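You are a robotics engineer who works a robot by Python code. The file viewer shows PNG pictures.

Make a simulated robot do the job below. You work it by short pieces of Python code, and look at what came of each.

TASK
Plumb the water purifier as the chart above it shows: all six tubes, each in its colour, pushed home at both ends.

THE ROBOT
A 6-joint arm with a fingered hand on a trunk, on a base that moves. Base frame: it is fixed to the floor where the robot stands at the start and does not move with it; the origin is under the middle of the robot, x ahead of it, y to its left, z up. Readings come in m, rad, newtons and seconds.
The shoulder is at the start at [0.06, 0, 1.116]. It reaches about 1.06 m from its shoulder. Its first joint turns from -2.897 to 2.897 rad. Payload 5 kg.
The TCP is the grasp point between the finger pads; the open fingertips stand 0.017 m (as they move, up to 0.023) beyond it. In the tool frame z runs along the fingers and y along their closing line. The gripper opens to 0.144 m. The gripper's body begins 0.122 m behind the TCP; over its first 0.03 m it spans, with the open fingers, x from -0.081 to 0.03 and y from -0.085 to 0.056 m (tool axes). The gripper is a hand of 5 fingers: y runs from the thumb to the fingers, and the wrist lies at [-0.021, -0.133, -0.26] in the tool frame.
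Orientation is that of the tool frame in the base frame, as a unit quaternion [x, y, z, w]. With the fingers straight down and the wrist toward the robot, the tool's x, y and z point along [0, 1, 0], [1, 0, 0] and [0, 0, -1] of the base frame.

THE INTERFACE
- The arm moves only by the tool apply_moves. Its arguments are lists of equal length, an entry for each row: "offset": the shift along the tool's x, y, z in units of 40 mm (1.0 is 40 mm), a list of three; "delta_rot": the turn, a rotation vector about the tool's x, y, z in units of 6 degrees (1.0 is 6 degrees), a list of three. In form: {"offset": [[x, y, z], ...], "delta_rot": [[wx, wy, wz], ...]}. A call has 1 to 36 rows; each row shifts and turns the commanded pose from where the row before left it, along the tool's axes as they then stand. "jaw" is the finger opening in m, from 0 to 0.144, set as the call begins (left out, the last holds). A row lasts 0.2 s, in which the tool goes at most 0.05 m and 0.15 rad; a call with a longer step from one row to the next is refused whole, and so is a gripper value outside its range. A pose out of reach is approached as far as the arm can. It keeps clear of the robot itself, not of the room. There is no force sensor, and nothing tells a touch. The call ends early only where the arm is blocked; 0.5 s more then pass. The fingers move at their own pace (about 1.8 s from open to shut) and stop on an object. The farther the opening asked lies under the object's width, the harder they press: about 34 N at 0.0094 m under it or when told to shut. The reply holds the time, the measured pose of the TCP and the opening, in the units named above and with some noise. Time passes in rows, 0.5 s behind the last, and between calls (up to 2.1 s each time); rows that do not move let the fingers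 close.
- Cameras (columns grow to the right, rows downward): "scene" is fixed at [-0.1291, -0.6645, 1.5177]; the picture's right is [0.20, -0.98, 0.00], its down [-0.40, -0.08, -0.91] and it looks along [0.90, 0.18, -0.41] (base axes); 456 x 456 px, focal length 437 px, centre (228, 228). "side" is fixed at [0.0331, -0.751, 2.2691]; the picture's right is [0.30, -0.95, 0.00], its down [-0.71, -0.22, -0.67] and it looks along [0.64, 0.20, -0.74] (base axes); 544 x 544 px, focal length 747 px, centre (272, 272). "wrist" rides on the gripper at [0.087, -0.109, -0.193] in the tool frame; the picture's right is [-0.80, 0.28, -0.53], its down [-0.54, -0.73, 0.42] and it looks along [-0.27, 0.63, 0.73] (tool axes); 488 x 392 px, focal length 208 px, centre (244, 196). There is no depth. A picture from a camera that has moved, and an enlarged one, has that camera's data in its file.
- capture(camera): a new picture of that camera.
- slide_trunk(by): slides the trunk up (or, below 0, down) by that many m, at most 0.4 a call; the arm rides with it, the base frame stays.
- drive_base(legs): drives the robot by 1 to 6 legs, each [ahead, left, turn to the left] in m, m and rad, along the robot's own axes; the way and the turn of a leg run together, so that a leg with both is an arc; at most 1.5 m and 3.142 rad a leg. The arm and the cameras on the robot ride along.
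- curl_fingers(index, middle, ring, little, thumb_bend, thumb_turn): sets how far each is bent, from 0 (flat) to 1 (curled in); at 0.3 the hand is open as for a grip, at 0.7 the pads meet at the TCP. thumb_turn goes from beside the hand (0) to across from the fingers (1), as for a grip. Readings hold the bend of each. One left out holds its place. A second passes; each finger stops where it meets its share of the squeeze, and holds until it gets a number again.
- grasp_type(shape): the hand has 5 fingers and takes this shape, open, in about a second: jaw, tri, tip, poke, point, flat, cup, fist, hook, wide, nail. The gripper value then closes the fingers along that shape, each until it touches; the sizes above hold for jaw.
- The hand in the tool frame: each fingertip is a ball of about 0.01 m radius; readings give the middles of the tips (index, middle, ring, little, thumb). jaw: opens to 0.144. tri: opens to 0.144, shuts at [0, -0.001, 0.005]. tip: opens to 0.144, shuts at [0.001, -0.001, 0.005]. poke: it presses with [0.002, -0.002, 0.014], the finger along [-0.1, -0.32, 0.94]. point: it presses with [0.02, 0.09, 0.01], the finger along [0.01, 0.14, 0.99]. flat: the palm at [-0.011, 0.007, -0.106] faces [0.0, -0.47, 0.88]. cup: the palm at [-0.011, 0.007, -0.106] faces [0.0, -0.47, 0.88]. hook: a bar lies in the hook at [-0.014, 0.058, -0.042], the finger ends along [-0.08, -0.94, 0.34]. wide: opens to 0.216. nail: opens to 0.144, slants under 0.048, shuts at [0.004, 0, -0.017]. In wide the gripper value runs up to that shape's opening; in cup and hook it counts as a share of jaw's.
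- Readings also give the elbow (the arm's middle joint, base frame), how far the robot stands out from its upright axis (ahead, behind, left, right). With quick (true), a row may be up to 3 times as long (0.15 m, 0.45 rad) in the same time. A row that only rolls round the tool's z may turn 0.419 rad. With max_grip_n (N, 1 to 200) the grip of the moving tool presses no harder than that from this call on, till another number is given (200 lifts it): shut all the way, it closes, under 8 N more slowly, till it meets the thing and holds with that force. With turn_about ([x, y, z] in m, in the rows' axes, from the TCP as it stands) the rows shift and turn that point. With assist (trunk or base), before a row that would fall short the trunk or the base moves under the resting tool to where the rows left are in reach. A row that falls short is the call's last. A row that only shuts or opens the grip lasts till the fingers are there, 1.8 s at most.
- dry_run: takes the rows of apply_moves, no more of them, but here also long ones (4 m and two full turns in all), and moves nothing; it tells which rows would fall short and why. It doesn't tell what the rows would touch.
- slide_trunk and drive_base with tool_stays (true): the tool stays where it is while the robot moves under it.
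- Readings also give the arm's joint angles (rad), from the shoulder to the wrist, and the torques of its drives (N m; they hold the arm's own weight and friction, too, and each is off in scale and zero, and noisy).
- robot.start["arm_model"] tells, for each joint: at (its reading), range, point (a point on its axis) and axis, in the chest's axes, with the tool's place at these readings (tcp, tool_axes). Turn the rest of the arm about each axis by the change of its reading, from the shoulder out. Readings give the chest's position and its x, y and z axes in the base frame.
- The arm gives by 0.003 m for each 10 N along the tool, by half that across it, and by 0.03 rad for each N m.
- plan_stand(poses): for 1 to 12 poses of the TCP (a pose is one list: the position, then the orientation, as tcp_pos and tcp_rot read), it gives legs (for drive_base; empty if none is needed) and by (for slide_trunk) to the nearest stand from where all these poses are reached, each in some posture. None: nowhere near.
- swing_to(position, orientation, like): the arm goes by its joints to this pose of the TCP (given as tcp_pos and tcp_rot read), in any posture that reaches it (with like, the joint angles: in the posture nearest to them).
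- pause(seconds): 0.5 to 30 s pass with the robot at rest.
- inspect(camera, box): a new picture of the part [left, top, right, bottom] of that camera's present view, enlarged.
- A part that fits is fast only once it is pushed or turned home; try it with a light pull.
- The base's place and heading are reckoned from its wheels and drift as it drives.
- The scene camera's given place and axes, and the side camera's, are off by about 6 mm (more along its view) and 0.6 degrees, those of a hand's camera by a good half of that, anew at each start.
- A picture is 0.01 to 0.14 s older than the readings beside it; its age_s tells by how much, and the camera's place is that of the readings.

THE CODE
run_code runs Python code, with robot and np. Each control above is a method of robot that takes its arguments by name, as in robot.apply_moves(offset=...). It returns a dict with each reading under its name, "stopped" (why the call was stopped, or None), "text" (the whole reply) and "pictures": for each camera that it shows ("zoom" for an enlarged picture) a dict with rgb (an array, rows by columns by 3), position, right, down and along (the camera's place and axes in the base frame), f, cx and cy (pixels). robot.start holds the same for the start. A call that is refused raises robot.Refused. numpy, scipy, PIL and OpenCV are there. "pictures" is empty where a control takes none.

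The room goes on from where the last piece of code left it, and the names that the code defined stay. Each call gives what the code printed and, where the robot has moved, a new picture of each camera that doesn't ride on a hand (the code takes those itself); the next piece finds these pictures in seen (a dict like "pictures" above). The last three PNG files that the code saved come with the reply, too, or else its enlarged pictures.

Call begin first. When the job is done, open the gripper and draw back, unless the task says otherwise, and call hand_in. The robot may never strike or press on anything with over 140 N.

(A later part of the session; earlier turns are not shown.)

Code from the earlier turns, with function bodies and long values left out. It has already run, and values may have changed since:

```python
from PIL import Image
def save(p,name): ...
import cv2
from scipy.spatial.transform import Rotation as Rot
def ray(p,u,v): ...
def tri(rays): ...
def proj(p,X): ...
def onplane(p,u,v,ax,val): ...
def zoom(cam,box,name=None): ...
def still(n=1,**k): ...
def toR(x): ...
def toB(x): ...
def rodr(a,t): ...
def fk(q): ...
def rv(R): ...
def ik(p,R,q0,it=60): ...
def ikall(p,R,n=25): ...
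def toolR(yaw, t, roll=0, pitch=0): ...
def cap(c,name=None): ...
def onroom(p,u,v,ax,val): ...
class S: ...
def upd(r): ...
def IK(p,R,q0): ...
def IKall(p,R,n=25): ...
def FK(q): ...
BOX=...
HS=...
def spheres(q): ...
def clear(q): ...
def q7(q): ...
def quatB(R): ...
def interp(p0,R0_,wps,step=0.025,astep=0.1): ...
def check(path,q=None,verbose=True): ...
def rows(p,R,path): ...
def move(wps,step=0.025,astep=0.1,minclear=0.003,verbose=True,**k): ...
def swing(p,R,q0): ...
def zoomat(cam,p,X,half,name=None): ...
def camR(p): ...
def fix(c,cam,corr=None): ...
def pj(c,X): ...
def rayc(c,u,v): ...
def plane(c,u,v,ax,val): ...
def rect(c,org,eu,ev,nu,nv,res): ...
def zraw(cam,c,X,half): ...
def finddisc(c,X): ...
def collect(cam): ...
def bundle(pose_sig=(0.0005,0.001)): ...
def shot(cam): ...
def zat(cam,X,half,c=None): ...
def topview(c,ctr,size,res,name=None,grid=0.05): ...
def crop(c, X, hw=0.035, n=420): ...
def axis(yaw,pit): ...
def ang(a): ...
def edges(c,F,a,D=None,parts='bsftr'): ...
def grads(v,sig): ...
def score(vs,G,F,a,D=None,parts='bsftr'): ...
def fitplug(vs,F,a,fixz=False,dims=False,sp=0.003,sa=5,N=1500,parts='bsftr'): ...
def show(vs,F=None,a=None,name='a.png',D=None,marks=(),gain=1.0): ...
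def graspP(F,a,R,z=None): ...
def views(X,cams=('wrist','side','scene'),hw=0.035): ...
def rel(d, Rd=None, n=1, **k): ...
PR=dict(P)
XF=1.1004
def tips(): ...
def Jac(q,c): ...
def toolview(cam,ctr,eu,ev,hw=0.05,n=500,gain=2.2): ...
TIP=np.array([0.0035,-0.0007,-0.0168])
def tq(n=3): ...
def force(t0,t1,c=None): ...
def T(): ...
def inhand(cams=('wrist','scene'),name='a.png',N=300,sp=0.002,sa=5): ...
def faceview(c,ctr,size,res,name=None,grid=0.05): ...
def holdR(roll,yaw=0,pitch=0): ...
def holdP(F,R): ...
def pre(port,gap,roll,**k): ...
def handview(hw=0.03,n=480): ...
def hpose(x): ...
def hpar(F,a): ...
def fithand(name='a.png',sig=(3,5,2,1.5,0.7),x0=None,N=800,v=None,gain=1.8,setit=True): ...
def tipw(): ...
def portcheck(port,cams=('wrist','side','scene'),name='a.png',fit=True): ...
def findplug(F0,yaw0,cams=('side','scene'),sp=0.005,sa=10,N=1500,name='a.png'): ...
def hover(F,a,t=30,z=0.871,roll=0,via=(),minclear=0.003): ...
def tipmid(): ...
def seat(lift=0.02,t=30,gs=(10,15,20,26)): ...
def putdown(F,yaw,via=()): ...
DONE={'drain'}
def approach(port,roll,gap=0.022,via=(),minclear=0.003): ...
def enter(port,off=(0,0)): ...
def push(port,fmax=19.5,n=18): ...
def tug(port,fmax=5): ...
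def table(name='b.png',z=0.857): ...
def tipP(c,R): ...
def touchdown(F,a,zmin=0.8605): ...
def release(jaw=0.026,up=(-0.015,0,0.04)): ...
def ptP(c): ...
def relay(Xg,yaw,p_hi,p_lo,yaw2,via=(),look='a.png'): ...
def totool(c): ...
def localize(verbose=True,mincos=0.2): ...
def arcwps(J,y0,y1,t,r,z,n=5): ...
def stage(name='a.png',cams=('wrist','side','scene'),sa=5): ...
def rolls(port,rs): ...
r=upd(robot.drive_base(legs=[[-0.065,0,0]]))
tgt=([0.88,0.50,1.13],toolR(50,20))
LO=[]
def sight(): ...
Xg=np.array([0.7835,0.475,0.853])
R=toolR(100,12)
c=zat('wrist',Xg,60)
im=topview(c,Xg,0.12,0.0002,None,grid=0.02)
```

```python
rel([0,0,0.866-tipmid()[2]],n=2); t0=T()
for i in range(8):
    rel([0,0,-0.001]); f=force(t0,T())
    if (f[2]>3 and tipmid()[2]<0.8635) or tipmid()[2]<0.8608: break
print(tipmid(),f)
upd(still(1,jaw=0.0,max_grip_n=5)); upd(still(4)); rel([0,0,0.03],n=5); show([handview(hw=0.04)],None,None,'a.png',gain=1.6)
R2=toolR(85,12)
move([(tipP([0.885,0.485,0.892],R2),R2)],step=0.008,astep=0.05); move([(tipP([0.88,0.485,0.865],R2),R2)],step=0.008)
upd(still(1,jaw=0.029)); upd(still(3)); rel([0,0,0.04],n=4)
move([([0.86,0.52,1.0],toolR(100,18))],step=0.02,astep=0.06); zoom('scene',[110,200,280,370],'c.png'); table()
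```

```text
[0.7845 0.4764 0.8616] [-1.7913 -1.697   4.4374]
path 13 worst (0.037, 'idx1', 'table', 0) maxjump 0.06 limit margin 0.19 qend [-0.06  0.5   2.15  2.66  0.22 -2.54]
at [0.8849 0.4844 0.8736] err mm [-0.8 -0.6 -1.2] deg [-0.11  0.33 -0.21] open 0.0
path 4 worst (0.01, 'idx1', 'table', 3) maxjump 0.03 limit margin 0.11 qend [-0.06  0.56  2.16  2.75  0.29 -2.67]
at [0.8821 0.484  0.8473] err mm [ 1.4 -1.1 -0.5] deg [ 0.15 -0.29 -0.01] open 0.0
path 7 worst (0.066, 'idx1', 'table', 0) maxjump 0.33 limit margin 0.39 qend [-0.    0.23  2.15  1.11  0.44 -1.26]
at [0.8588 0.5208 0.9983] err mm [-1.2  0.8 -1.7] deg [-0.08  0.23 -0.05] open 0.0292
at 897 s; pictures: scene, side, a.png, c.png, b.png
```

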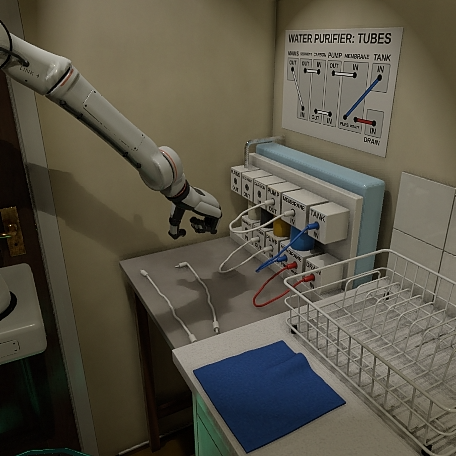

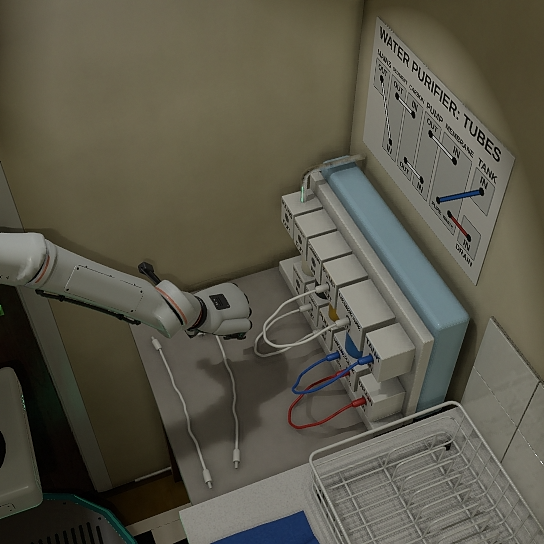

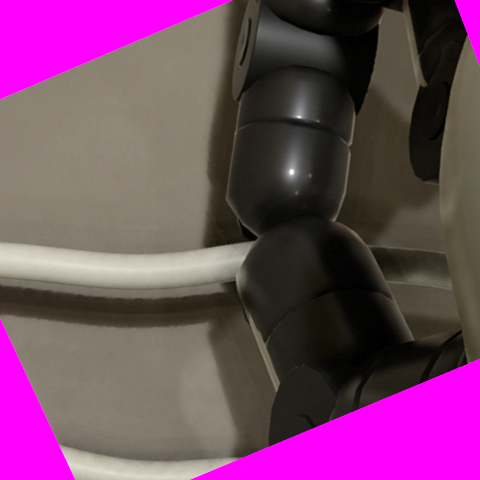

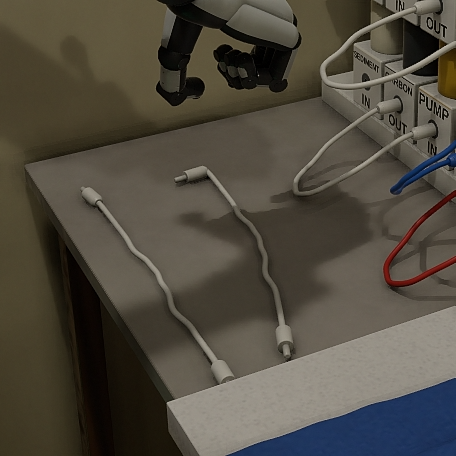

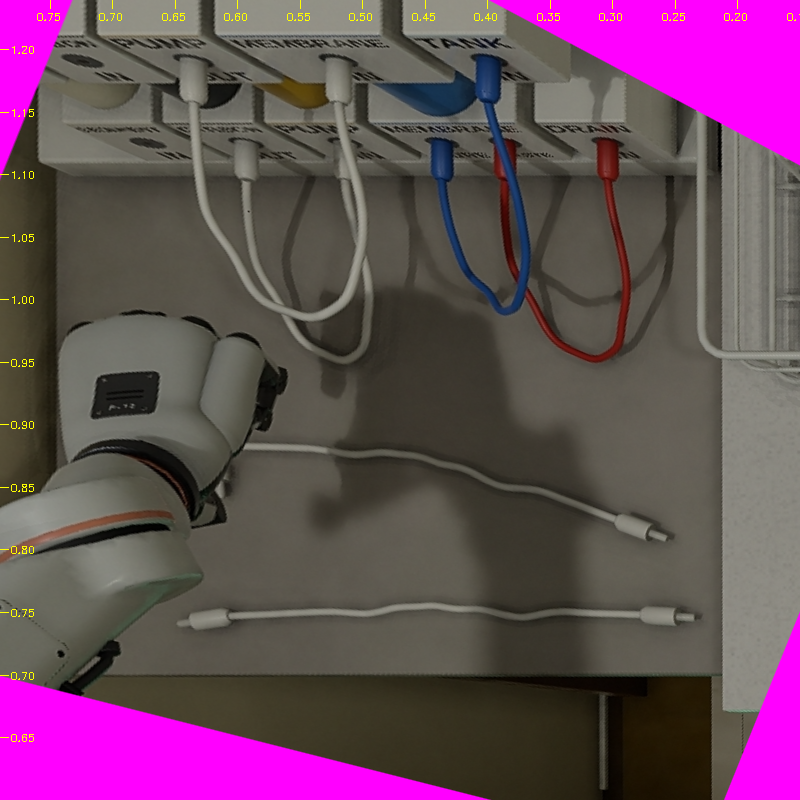

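```python
move([([0.90,0.55,1.10],toolR(90,10))],step=0.02,astep=0.06)
F,a=findplug([0.743,0.635],97,sp=0.004,sa=6,name='b.png')
F2,a2=findplug([0.747,0.249],-92,('side',),sp=0.004,sa=6,name='a.png')
```

```text
path 6 worst (0.13, 'cam', 'wall', 5) maxjump 0.25 limit margin 0.43 qend [-0.19  0.12  1.96 -0.05  0.45  0.08]
at [0.9006 0.5517 1.1002] err mm [0.6 1.7 0.2] deg [ 0.24 -0.02  0.18] open 0.0292
plug [0.743  0.6318 0.8581] [98.4  0.8] score 0.79
plug [0.7576 0.3026 0.7503] [-92.6 -22.1] score 0.79
at 898 s; pictures: scene, side, b.png, a.png
```

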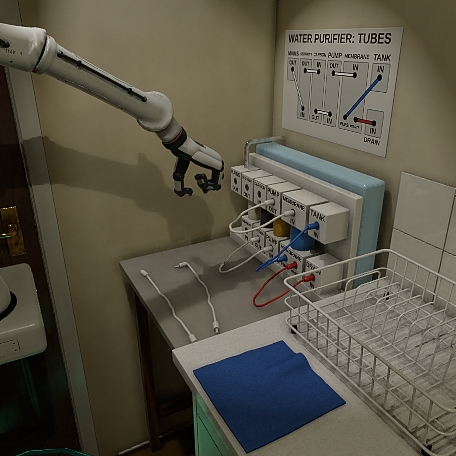

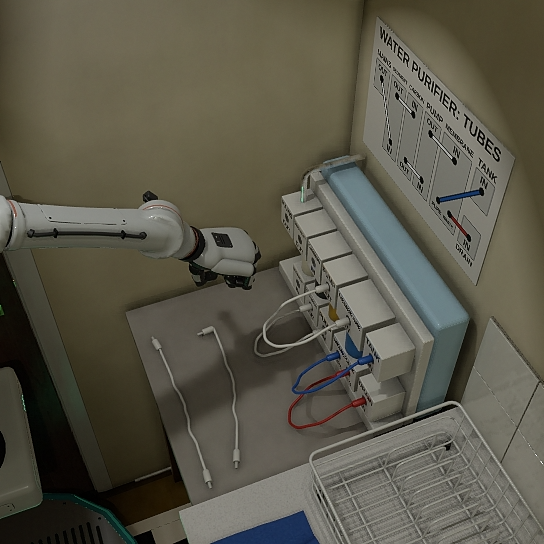

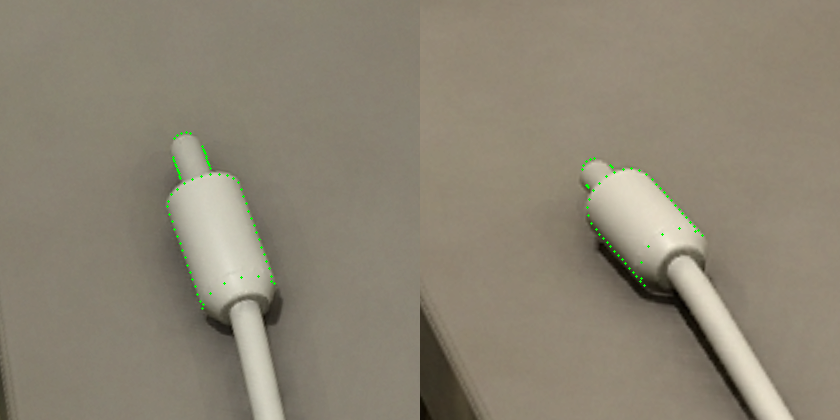

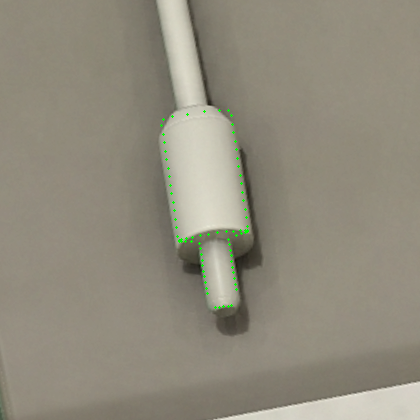

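```python
SG=0.0165
F,a=hover(F,a,t=29,via=[([0.86,0.58,1.0],toolR(102,18)),([0.78,0.61,0.93],toolR(100,26))])
pathA=[([0.76,0.64,0.92],toolR(100,26)),([0.79,0.66,1.06],toolR(105,18)),([0.84,0.63,1.14],toolR(85,10)),([0.88,0.59,1.14],toolR(45,15,12)),([0.92,0.56,1.13],toolR(10,28,12)),([0.94,0.54,1.12],toolR(-12,34,10))]
ok,wst,q=check(interp(S.p,S.R,pathA,0.012,0.05))
S.Fh,S.ah=hpose([15,20,0,0,0])
check(interp(*pathA[-1],[([0.97,0.62,1.05],toolR(0,24,24)),([1.02,0.62,0.96],toolR(0,21,20)),pre('sed_in',0.022,19)],0.012,0.05),q)
```

```text
path 15 worst (0.046, 'idx1', 'table', 14) maxjump 0.24 limit margin 0.10 qend [-0.19  0.4   2.46  2.23  0.66 -2.31]
at [0.7436 0.6157 0.8834] err mm [-1.7 -4.9 -1.2] deg [-0.57 -0.23 -0.11] open 0.0293
path 3 worst (0.016, 'idx1', 'table', 2) maxjump 0.04 limit margin 0.10 qend [-0.19  0.5   2.44  2.29  0.74 -2.42]
at [0.7484 0.6233 0.8559] err mm [3.1 2.7 1.3] deg [ 0.04  0.09 -0.07] open 0.0293
wrist sees [0.7415 0.6324 0.8578] [99.3  1. ] score 0.72 diff [-1.5  0.6 -0.3]
path 66 worst (0.028, 'idx1', 'table', 0) maxjump 0.21 limit margin 0.13 qend [-0.51  0.38  1.64 -1.18  1.43  2.45]
path 24 worst (0.035, 'w6', 'wall', 23) maxjump 0.05 limit margin 0.57 qend [-0.41  0.93  1.17 -0.82  1.14  2.11]
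at 903 s; pictures: scene, side, a.png
```

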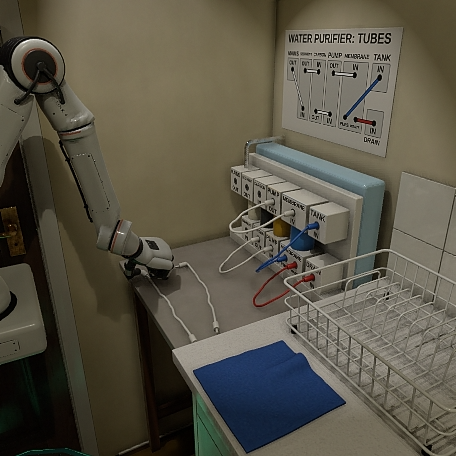

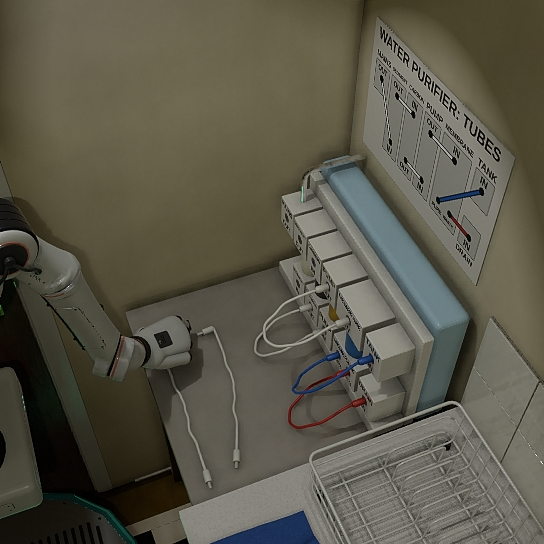

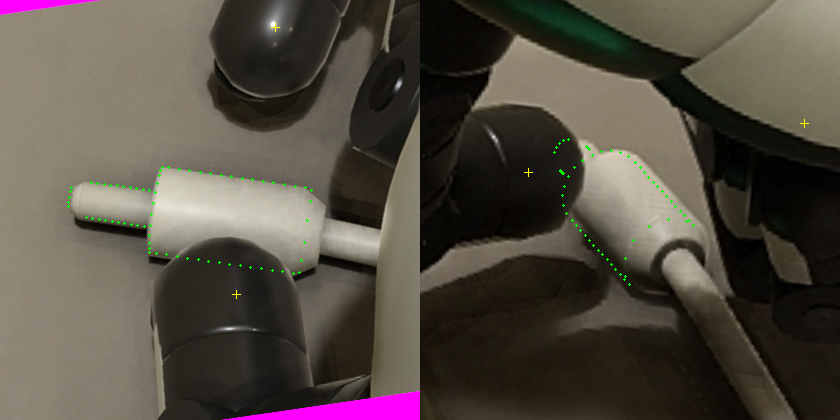

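```python
F[0]+=0.0007
touchdown(F,a); x=seat(t=29,gs=(12,20,28,30))
assert S.r['opening']>0.002 and 10<x[0]<21 and S.r['opening']<0.007
upd(still(1,jaw=0.0,max_grip_n=22))
move(pathA[:3],step=0.012,astep=0.05); zoom('scene',[100,140,330,370],'b.png');
```

```text
down 8 [0.7452 0.616  0.8609] [0.3 1.2 3.5] xy err [ 0.3 -0.1]
openings [0.0103, 0.0083, 0.0073, 0.0065, 0.0062, 0.006]
hand fit s,tilt,side,dy,dz [13.7 21.2 -0.6  1.2  0.1] score 0.67 open 0.006
path 28 worst (0.033, 'idx1', 'table', 0) maxjump 0.21 limit margin 0.12 qend [-0.44 -0.01  2.01 -0.52  0.6   0.68]
at [0.84   0.6272 1.1416] err mm [-0.  -2.8  1.6] deg [0.24 0.04 0.21] open 0.0047
at 926 s; pictures: scene, side, a.png, b.png
```

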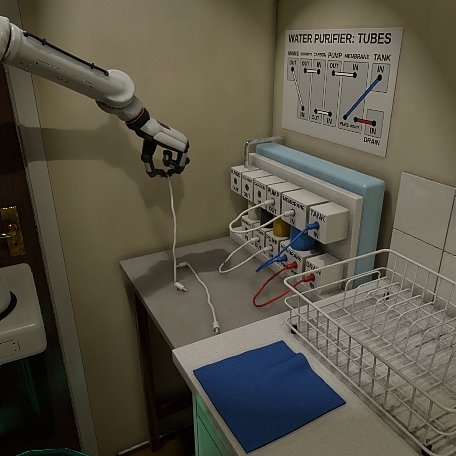

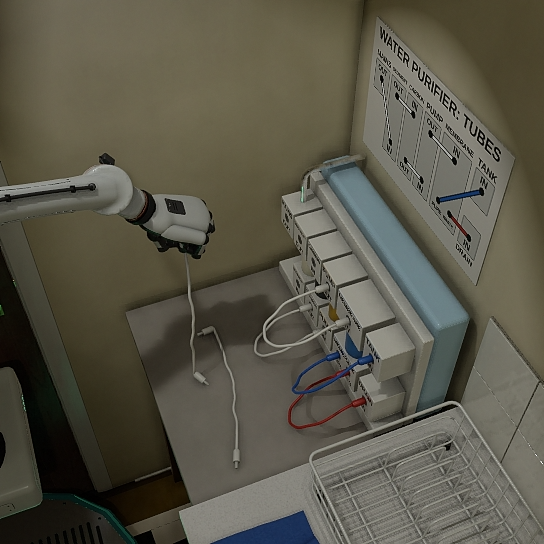

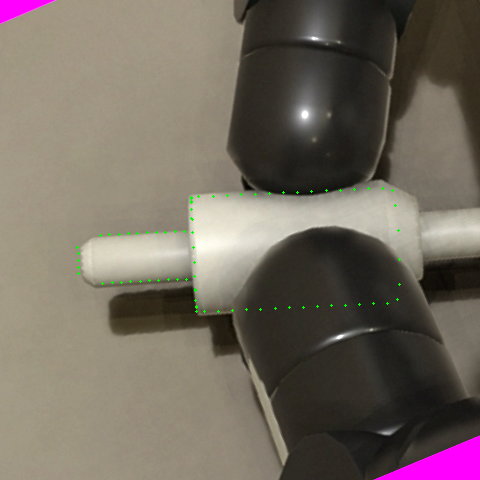

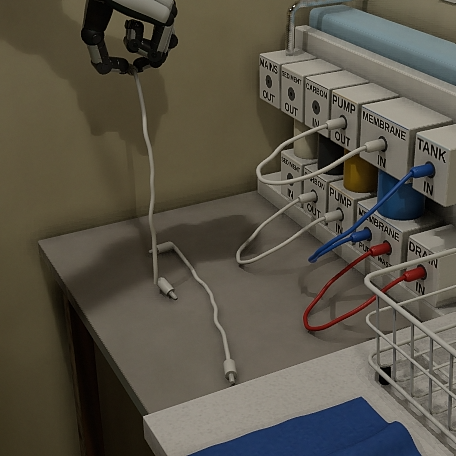

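```python
move([([0.92,0.60,1.15],toolR(50,18,14)),([1.0,0.57,1.15],toolR(12,30,14)),([1.035,0.55,1.13],toolR(-12,35,12))],step=0.012,astep=0.05,minclear=0.015)
stage(); zoom('scene',[100,140,330,370],'b.png');
```

```text
path 38 worst (0.031, 'w6', 'wall', 37) maxjump 0.07 limit margin 0.57 qend [-0.45  0.61  1.28 -1.16  1.48  2.3 ]
at [1.0334 0.5502 1.1276] err mm [-1.6  0.2 -2.4] deg [-0.03  0.01 -0.2 ] open 0.0046
hand fit s,tilt,side,dy,dz [14.9 13.5  0.7  0.2 -0.1] score 0.59 open 0.0046
loc ['sed_out', 'carb_in', 'sed_in'] d mm [ 0.4 -0.3  0.3] deg [ 0.04 -0.03 -0.02] sd [0.2 0.1 0.4]
3-view [14.8 11.3  1.2  0.2  0.6] score 0.64
at 936 s; pictures: scene, side, a.png, b.png
```

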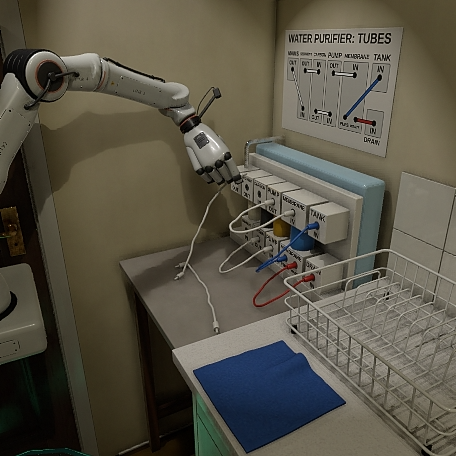

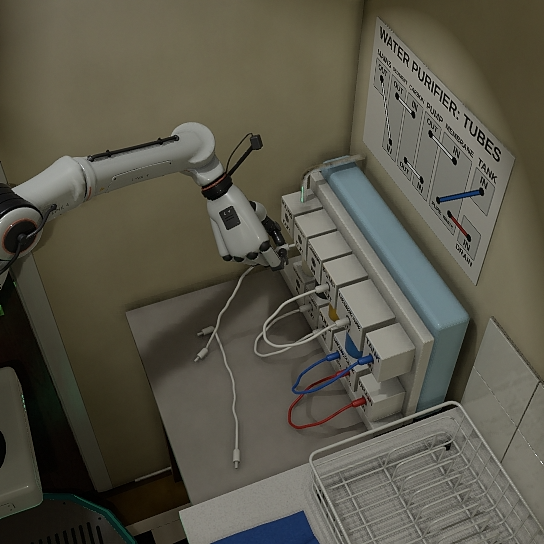

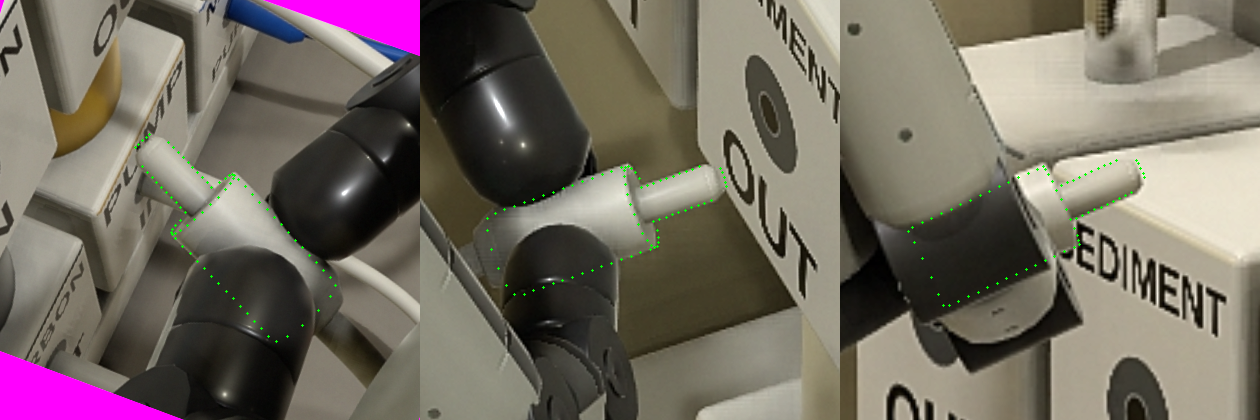

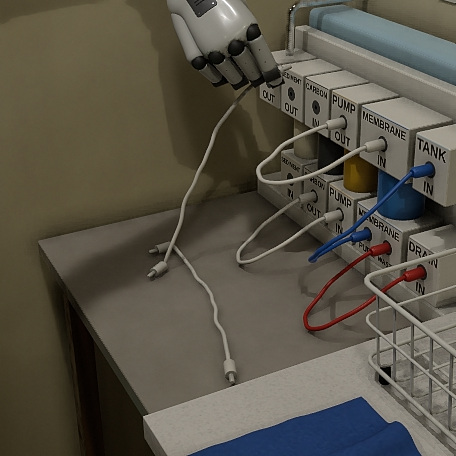

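```python
BOX['blocks']=([XF,0.22,1.036],[1.32,0.76,1.115]); BOX['lowblocks']=([XF,0.22,0.8],[1.32,0.76,0.965]); BOX['filters']=([XF+0.008,0.22,0.9],[1.32,0.76,1.1]); BOX['back']=([1.172,0.22,0.8],[1.32,0.78,1.21])
def clearall(q,n=4):
    L=[]
    for nm,c,r in spheres(q):
        for b,(lo,hi) in BOX.items(): L.append((round(float(np.linalg.norm(np.maximum(0,np.maximum(np.array(lo)-c,c-np.array(hi))))-r),3),nm,b))
    return sorted(L)[:n]
for roll in (19,22):
  for pit in (0,3):
    p,R=pre('sed_in',-0.0175,roll,pitch=pit); q,ok=IK(p,R,S.q); print(roll,pit,ok,np.round(q,2),clearall(q,7))
```

```text
19 0 True [-0.36  1.17  0.69 -0.81  1.48  1.69] [(-0.001, 'idx2', 'lowblocks'), (0.0, 'idx1', 'lowblocks'), (0.003, 'th1', 'lowblocks'), (0.005, 'th3', 'blocks'), (0.006, 'cam', 'pipe'), (0.007, 'idx2', 'filters'), (0.008, 'idx1', 'filters')]
19 3 True [-0.37  1.11  0.82 -0.8   1.36  1.8 ] [(0.0, 'idx1', 'lowblocks'), (0.001, 'idx2', 'lowblocks'), (0.005, 'th1', 'lowblocks'), (0.008, 'cam', 'pipe'), (0.008, 'idx1', 'filters'), (0.009, 'idx2', 'filters'), (0.011, 'th3', 'blocks')]
22 0 True [-0.35  1.14  0.74 -0.74  1.42  1.7 ] [(-0.001, 'idx2', 'lowblocks'), (0.0, 'idx1', 'lowblocks'), (0.003, 'th1', 'lowblocks'), (0.005, 'th3', 'blocks'), (0.007, 'idx2', 'filters'), (0.008, 'idx1', 'filters'), (0.008, 'knuck', 'filters')]
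22 3 True [-0.35  1.08  0.86 -0.73  1.3   1.79] [(0.0, 'idx1', 'lowblocks'), (0.0, 'idx2', 'lowblocks'), (0.005, 'th1', 'lowblocks'), (0.008, 'idx1', 'filters'), (0.008, 'idx2', 'filters'), (0.011, 'th3', 'blocks'), (0.012, 'knuck', 'filters')]
at 936 s; pictures: none, as the robot has not moved
```

```python
p,R=pre('sed_in',0.015,22,pitch=2)
move([([1.04,0.61,1.12],toolR(0,28,24)),(p+[-0.004,0,0.10],holdR(22,pitch=10)),(p,R)],step=0.01,astep=0.04,minclear=0.012)
fithand('b.png',sig=(2,2,1.5,1.5,0.3),gain=2.2)
print('tip',np.round((tipw()-PR['sed_in'])*1e3,1),np.round(ang(S.R@S.ah),1)); zoom('scene',[100,140,330,370],'a.png'); cap('wrist','c.png');
```

```text
path 31 worst (0.031, 'cam', 'blocks', 30) maxjump 0.04 limit margin 0.71 qend [-0.37  0.98  1.05 -0.71  1.23  1.86]
at [1.057  0.6178 0.9163] err mm [ 1.3 -0.8  0.8] deg [ 0.12 -0.02 -0.05] open 0.0046
hand fit s,tilt,side,dy,dz [14.7 11.7  2.9 -0.4  0.6] score 0.49 open 0.0046
tip [-13.9  -1.    1. ] [-1.4  1. ]
at 943 s; pictures: scene, side, b.png, a.png, c.png
```

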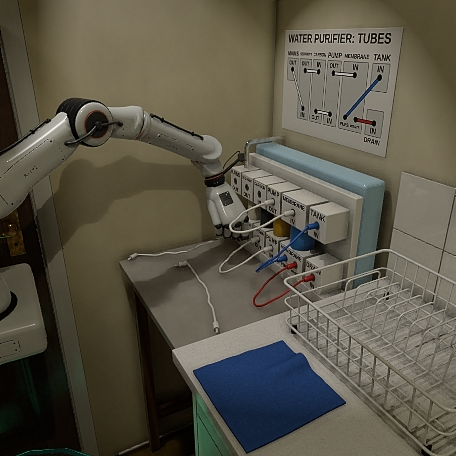

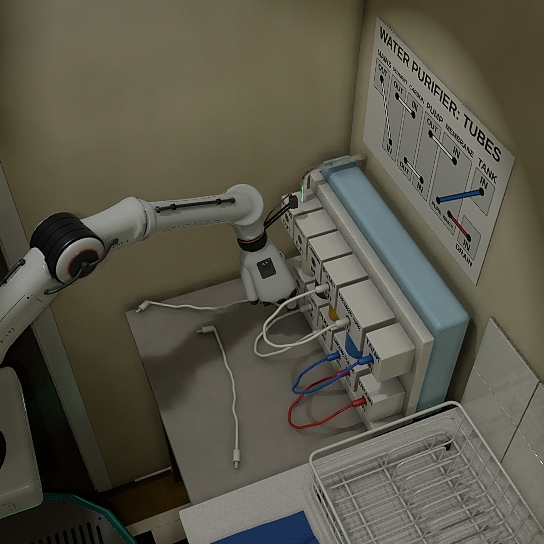

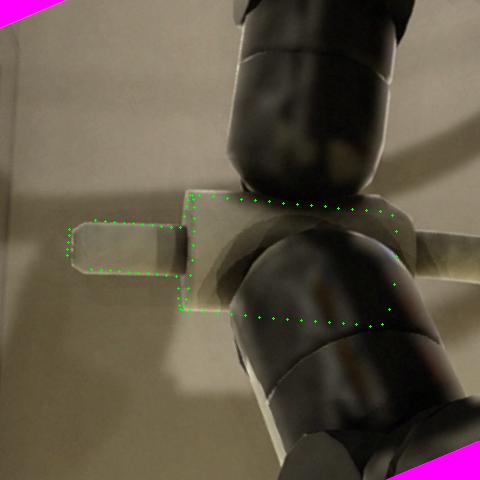

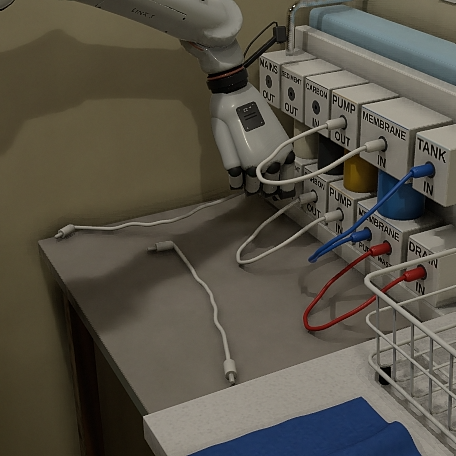

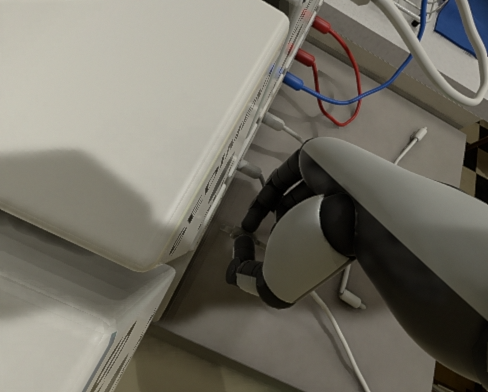

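```python
d,f=enter('sed_in')
if d>4.5:
    rel([0,0,0],Rot.from_euler('y',-0,degrees=True).as_matrix()); push('sed_in'); tug('sed_in')
zoom('scene',[200,130,310,240],'a.png');
```

```text
enter [(-1.8, 0.1), (-0.7, 0.4), (1.9, 0.3), (2.7, -0.5), (5.0, -1.5), (4.5, -3.5), (6.3, -4.1)] lat [0.2 0.3] [-4.1 -0.5  0. ]
push [(8.7, -5.6), (9.2, -6.3), (9.4, -9.8), (10.0, -11.0), (10.7, -12.6), (13.9, -12.1), (14.3, -11.8), (15.0, -14.0), (15.0, -17.8), (16.8, -18.8), (16.9, -20.3)] lat [0.9 0.2] [-20.3  -1.    0.7] open 0.002
tug [(16.8, -15.8), (16.7, -12.1), (16.5, -6.2), (16.5, -0.6), (16.1, 4.6), (16.7, 8.4)]
at 961 s; pictures: scene, side, a.png
```

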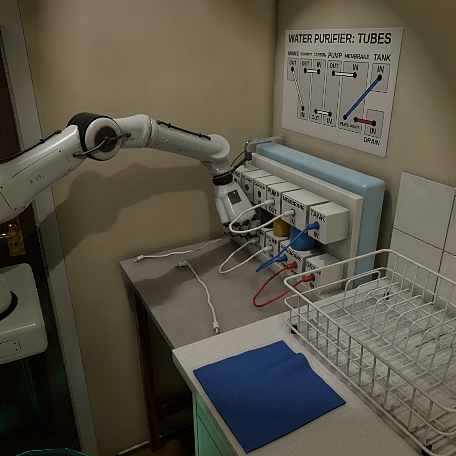

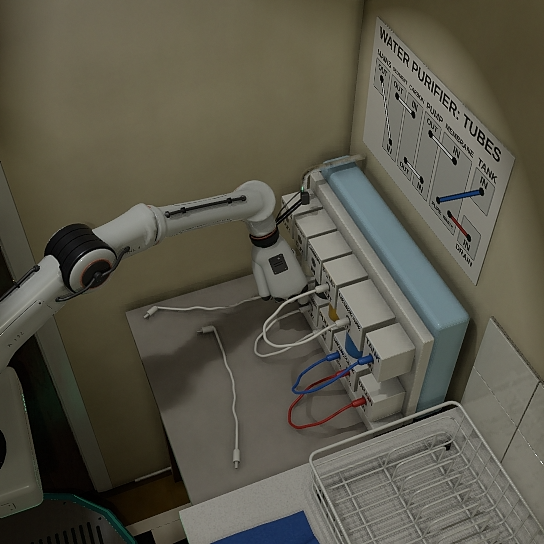

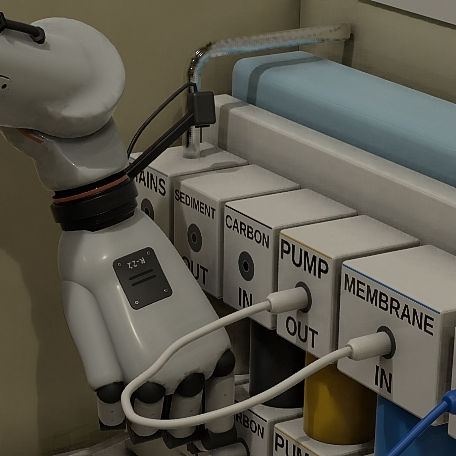

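```python
release(jaw=0.028,up=(-0.02,-0.003,0.04)); move([([1.0,0.62,1.03],toolR(15,25,20))],step=0.015,minclear=0.01); DONE.add('sed_in')
portcheck('sed_in',('wrist','scene'))
move([([0.98,0.58,1.15],toolR(15,28,15)),([0.98,0.40,1.20],toolR(15,28,10))],step=0.02,minclear=0.01); table(); zoom('scene',[100,200,270,370],'c.png');
```

```text
path 7 worst (0.038, 'idx1', 'lowblocks', 0) maxjump 0.10 limit margin 1.01 qend [-0.41  0.55  1.53 -0.77  0.95  1.99]
at [1.0007 0.619  1.0316] err mm [ 0.7 -1.   1.6] deg [ 0.03 -0.18  0.18] open 0.0291
sed_in face rel port mm [ 0.3  1.9 -0.9] [0.5 0.6] score 0.69
path 17 worst (0.074, 'w6', 'wall', 0) maxjump 0.04 limit margin 0.89 qend [-0.11  0.18  1.67 -0.83  1.01  1.63]
at [0.9805 0.4003 1.2   ] err mm [0.5 0.3 0. ] deg [0.23 0.32 0.07] open 0.0288
at 971 s; pictures: scene, side, a.png, b.png, c.png
```

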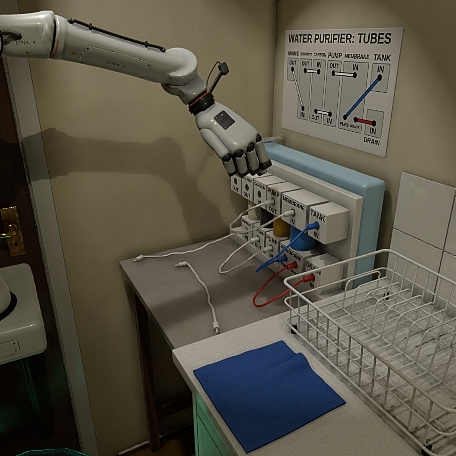

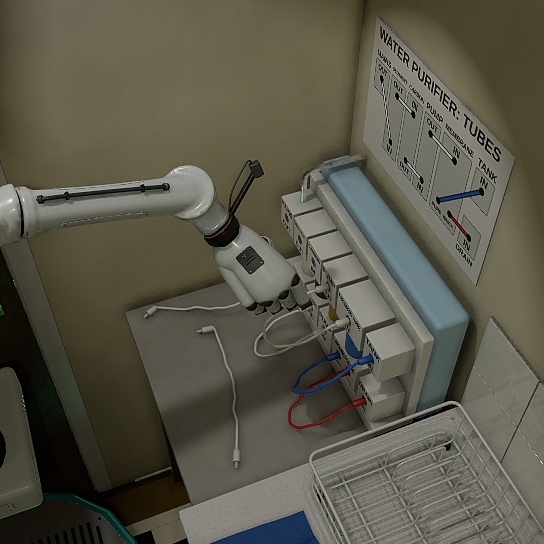

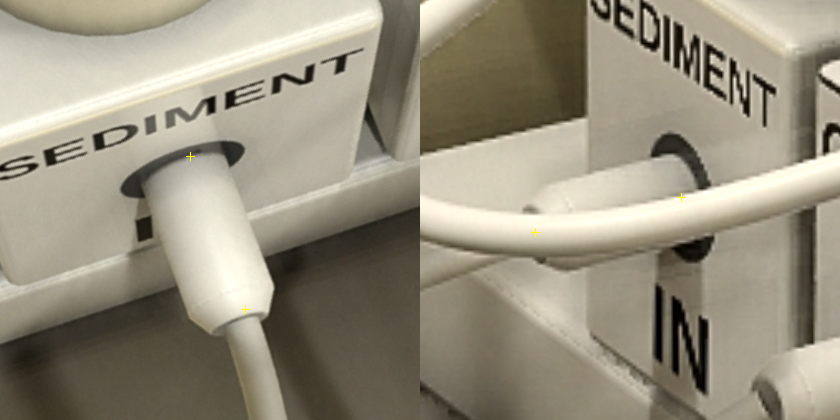

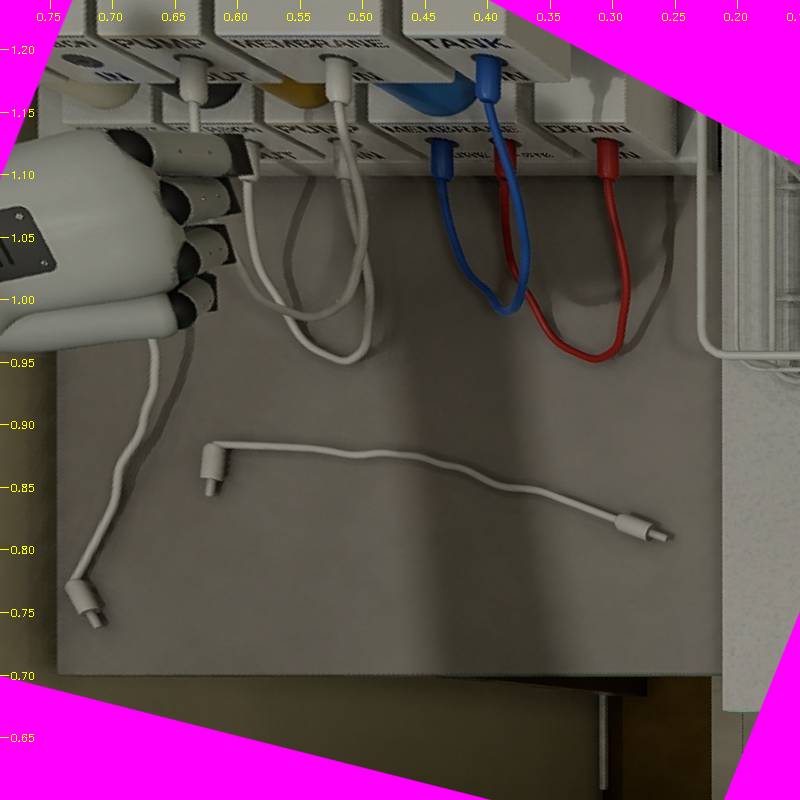

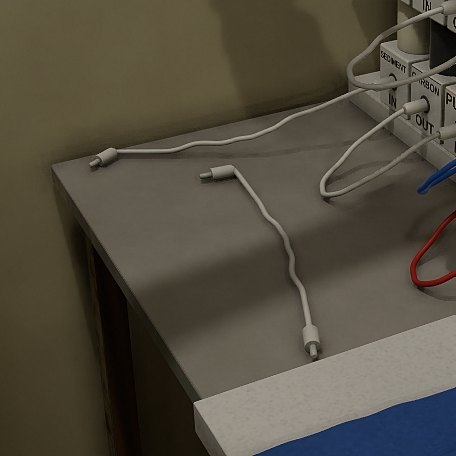

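```python
import inspect as _i
table('t0.png')
```

```text
at 971 s; pictures: t0.png
```

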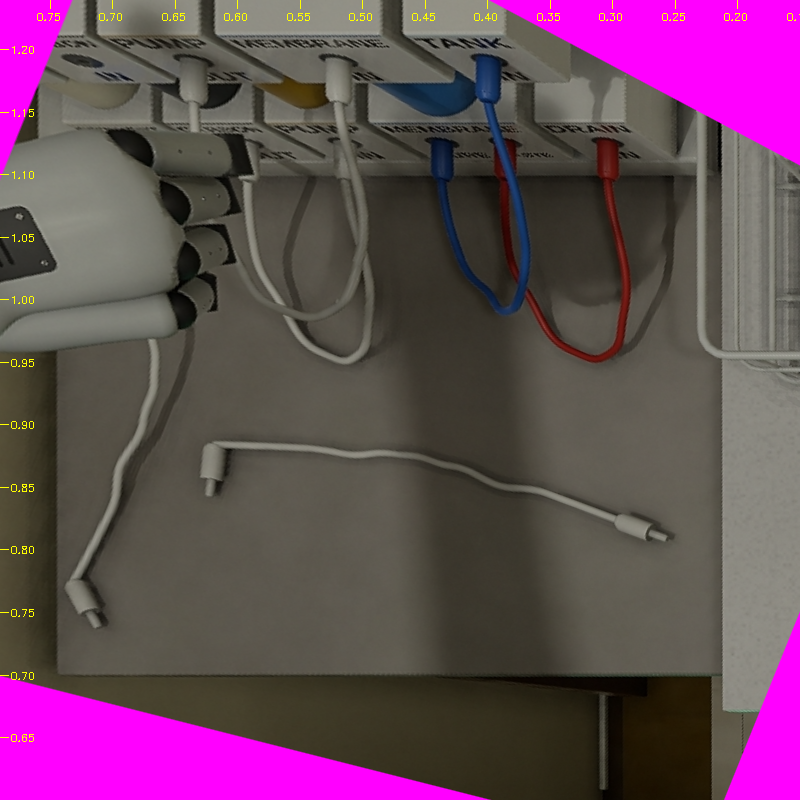

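```python
print(BOX); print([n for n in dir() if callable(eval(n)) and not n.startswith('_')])
vs=views([0.86,0.68,0.87],('side','scene'),hw=0.14); show(vs,None,None,'a.png',gain=1.6,marks=[[0.775,0.73,0.858],[0.83,0.70,0.865],[0.9,0.67,0.88]])
for yaw,rs in ((155,(0,-15,-25,-35)),(170,(-15,-25,-35)),(-25,(0,15,25,35)),(0,(15,25,35))):
  for roll in rs:
    for t in (10,25):
        R=toolR(yaw,t,roll); p=tipP([0.83,0.70,0.868],R); q,ok=IK(p,R,S.q if yaw<90 else np.r_[S.q[:5],-1.8])
        print(yaw,roll,t,ok,np.round(q,2),clear(q))
```

```text
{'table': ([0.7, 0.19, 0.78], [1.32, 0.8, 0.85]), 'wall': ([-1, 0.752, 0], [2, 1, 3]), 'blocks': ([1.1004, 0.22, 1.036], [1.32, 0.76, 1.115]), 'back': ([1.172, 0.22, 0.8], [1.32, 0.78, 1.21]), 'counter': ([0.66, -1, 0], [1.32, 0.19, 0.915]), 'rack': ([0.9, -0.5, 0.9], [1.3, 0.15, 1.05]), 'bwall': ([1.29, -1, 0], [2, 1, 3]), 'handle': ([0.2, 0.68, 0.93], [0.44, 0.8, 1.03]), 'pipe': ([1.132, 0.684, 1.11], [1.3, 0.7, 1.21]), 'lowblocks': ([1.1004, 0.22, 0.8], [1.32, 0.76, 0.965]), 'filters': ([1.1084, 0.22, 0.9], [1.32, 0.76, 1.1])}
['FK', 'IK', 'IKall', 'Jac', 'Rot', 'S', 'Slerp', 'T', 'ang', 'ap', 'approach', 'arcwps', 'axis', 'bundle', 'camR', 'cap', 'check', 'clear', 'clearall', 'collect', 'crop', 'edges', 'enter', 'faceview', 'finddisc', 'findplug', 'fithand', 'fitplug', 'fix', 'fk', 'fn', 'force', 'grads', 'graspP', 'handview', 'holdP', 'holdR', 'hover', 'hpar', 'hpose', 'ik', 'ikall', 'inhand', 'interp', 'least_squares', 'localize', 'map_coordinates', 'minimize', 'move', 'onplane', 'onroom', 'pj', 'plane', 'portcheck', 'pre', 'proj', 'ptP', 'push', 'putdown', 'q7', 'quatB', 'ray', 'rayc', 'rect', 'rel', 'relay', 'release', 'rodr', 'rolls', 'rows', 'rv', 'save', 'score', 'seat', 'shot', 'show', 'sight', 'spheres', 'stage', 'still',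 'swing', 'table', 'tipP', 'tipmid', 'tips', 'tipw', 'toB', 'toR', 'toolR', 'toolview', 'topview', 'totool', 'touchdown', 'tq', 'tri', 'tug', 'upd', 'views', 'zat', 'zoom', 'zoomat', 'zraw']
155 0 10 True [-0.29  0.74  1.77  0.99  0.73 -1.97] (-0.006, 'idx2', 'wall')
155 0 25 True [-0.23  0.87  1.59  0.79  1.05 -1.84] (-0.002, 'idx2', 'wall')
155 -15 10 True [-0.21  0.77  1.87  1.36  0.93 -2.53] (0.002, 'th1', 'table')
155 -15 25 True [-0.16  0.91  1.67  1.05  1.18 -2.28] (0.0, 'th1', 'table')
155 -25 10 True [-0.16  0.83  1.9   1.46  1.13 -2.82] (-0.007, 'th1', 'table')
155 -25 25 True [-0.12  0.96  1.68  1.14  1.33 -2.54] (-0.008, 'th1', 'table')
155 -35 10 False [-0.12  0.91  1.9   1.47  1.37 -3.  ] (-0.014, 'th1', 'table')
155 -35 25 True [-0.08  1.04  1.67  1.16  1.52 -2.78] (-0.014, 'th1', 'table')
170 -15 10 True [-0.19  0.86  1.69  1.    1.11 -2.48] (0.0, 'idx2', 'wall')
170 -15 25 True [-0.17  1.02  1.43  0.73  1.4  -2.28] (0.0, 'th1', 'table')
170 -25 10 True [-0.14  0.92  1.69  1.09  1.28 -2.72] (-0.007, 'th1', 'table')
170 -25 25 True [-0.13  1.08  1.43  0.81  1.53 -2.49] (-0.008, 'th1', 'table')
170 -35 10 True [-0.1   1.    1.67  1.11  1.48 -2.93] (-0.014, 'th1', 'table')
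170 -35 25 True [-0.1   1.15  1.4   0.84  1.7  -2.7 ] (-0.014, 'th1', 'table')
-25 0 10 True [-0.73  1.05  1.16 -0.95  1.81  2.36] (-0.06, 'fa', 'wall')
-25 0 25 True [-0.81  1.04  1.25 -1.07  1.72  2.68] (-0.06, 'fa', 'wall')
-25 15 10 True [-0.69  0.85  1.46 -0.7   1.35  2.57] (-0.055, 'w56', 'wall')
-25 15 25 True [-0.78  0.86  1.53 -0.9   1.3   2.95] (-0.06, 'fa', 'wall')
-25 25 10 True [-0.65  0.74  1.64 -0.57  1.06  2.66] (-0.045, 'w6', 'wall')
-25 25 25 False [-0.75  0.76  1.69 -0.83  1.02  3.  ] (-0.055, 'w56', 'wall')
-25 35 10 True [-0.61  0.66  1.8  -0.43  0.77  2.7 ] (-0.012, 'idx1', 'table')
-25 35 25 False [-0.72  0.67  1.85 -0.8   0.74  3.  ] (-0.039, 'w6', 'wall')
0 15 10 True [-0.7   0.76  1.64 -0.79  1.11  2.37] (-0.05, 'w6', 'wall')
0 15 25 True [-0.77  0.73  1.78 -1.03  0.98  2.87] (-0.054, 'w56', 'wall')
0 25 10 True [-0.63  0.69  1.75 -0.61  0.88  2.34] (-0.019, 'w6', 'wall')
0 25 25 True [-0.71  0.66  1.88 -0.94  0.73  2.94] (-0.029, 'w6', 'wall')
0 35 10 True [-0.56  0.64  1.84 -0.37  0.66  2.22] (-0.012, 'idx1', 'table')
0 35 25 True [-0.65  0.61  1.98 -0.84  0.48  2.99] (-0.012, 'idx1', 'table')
at 971 s; pictures: a.png
```

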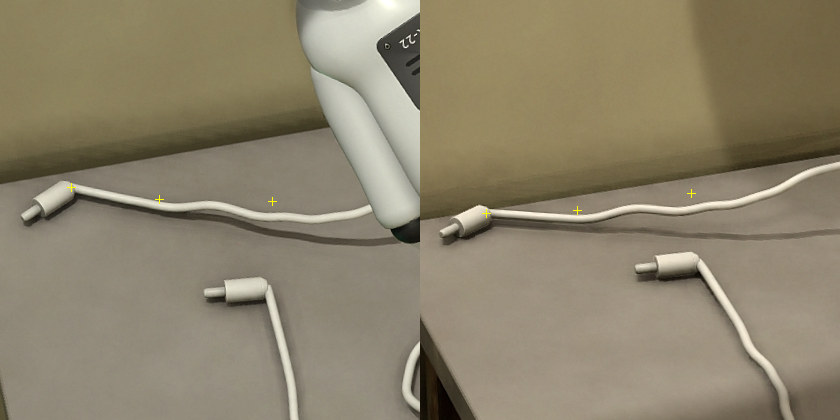

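```python
print(HS, TIP)
def tri2(vs,us):
    A=np.zeros((3,3));b=np.zeros(3);ds=[]
    for v,u in zip(vs,us):
        d=v['C']@np.array([(u[0]-v['cx'])/v['f'],(u[1]-v['cy'])/v['f'],1]); d/=np.linalg.norm(d); M=np.eye(3)-np.outer(d,d); A+=M;b+=M@v['o'];ds.append(M)
    X=np.linalg.solve(A,b); return X,[round(float(np.linalg.norm(M@(X-v['o']))*1e3),1) for M,v in zip(ds,vs)]
for a_,b_ in (((73,187),(70,213)),((175,207),(170,218)),((207,204),(215,208)),((250,215),(260,211)),((320,218),(335,203))):
    print(tri2(vs,[a_,b_]))
```

```text
[('cam', [0.091, -0.118, -0.204], 0.018), ('idx1', [0.004, 0.042, -0.024], 0.012), ('idx2', [0.008, 0.048, -0.05], 0.014), ('knuck', [0.012, 0.033, -0.105], 0.021), ('knuck2', [-0.06, 0.025, -0.11], 0.022), ('curl', [-0.013, 0.02, -0.046], 0.013), ('curl2', [-0.058, 0.03, -0.066], 0.013), ('th1', [0.002, -0.05, -0.028], 0.014), ('th2', [0.002, -0.06, -0.07], 0.02), ('th3', [0.0, -0.06, -0.11], 0.03), ('palm', [-0.022, -0.02, -0.135], 0.05), ('palm2', [-0.021, -0.07, -0.18], 0.045), ('curl3', [-0.058, 0.045, -0.068], 0.013), ('curl4', [-0.013, 0.05, -0.047], 0.013)] [ 0.0035 -0.0007 -0.0168]
(array([0.7765, 0.7293, 0.8585]), [0.4, 0.4])
(array([0.8386, 0.697 , 0.8593]), [1.1, 1.1])
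(array([0.8618, 0.6838, 0.87  ]), [3.0, 3.0])
(array([0.8874, 0.6669, 0.8716]), [3.1, 3.1])
(array([0.9311, 0.6464, 0.8802]), [4.5, 4.5])
at 971 s; pictures: none, as the robot has not moved
```

```python
Xg=np.array([0.85,0.690,0.862]); R=toolR(150,15,-4)
wps=[([0.92,0.55,1.17],toolR(50,18,14)),([0.84,0.60,1.14],toolR(85,10)),([0.85,0.62,1.02],toolR(112,15)),(tipP(Xg+[0,-0.01,0.06],R),R),(tipP(Xg+[0,0,0.022],R),R)]
print(check(interp(S.p,S.R,wps+[(tipP(Xg,R),R)],0.02,0.08)))
move(wps,step=0.02,astep=0.08,jaw=0.022)
vs=views(Xg,('wrist','scene','side'),hw=0.05); show(vs,None,None,'a.png',gain=1.6,marks=tips()+[Xg])
```

```text
path 38 worst (0.005, 'th1', 'table', 37) maxjump 0.29 limit margin 0.47 qend [-0.23  0.8   1.73  1.08  0.82 -2.04]
(np.True_, (0.005, 'th1', 'table', 37), array([-0.2264,  0.7974,  1.7332,  1.0792,  0.8175, -2.0378]))
path 36 worst (0.01, 'idx2', 'wall', 35) maxjump 0.29 limit margin 0.47 qend [-0.23  0.75  1.75  1.04  0.83 -1.99]
at [0.8511 0.6919 0.8648] err mm [ 1.  -0.2 -2.2] deg [-0.43 -0.17 -0.3 ] open 0.021
at 979 s; pictures: scene, side, a.png
```

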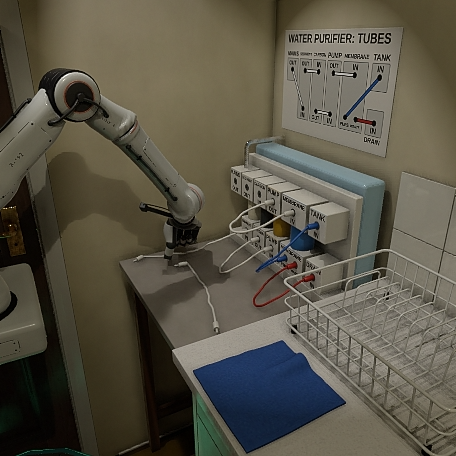

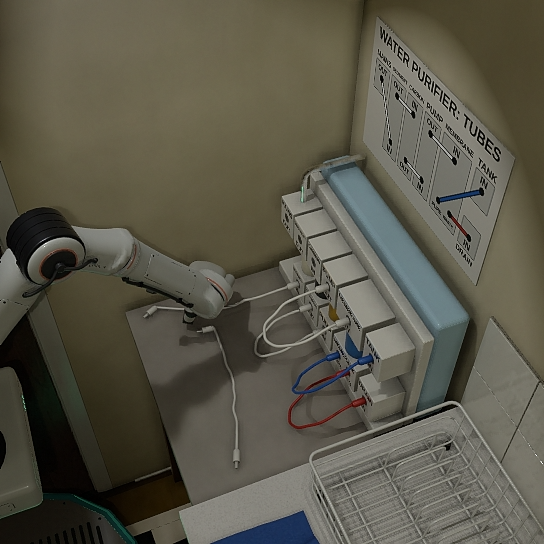

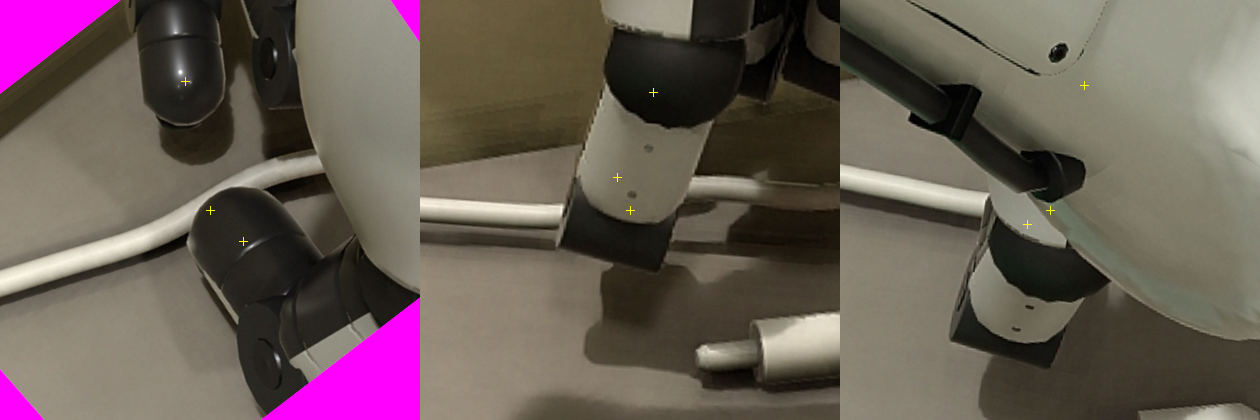

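```python
move([(tipP([Xg[0],Xg[1]+0.001,0.866],R),R)],step=0.008,minclear=0.0)
upd(still(1,jaw=0.0,max_grip_n=4)); upd(still(4)); print(S.r['opening'],tipmid())
R1=toolR(162,12,0); R2=toolR(178,10,0)
move([(tipP([0.850,0.686,0.876],R),R),(tipP([0.846,0.662,0.880],R1),R1),(tipP([0.843,0.635,0.880],R2),R2)],step=0.006,astep=0.04,minclear=0.0)
vs=views([0.81,0.65,0.86],('wrist','scene','side'),hw=0.08); show(vs,None,None,'a.png',gain=1.6,marks=tips()); table('b.png')
```

```text
path 2 worst (0.009, 'th1', 'table', 1) maxjump 0.03 limit margin 0.83 qend [-0.23  0.79  1.73  1.07  0.82 -2.03]
at [0.8505 0.6932 0.8501] err mm [0.4 0.  1.1] deg [ 0.16 -0.01  0.23] open 0.021
0.0 [0.8506 0.6909 0.8671]
path 16 worst (0.012, 'idx2', 'wall', 0) maxjump 0.05 limit margin 0.81 qend [-0.18  0.83  1.56  0.53  1.14 -2.19]
at [0.8441 0.6357 0.8616] err mm [ 0.6 -0.  -1.2] deg [0.15 0.05 0.05] open 0.0
at 986 s; pictures: scene, side, a.png, b.png
```

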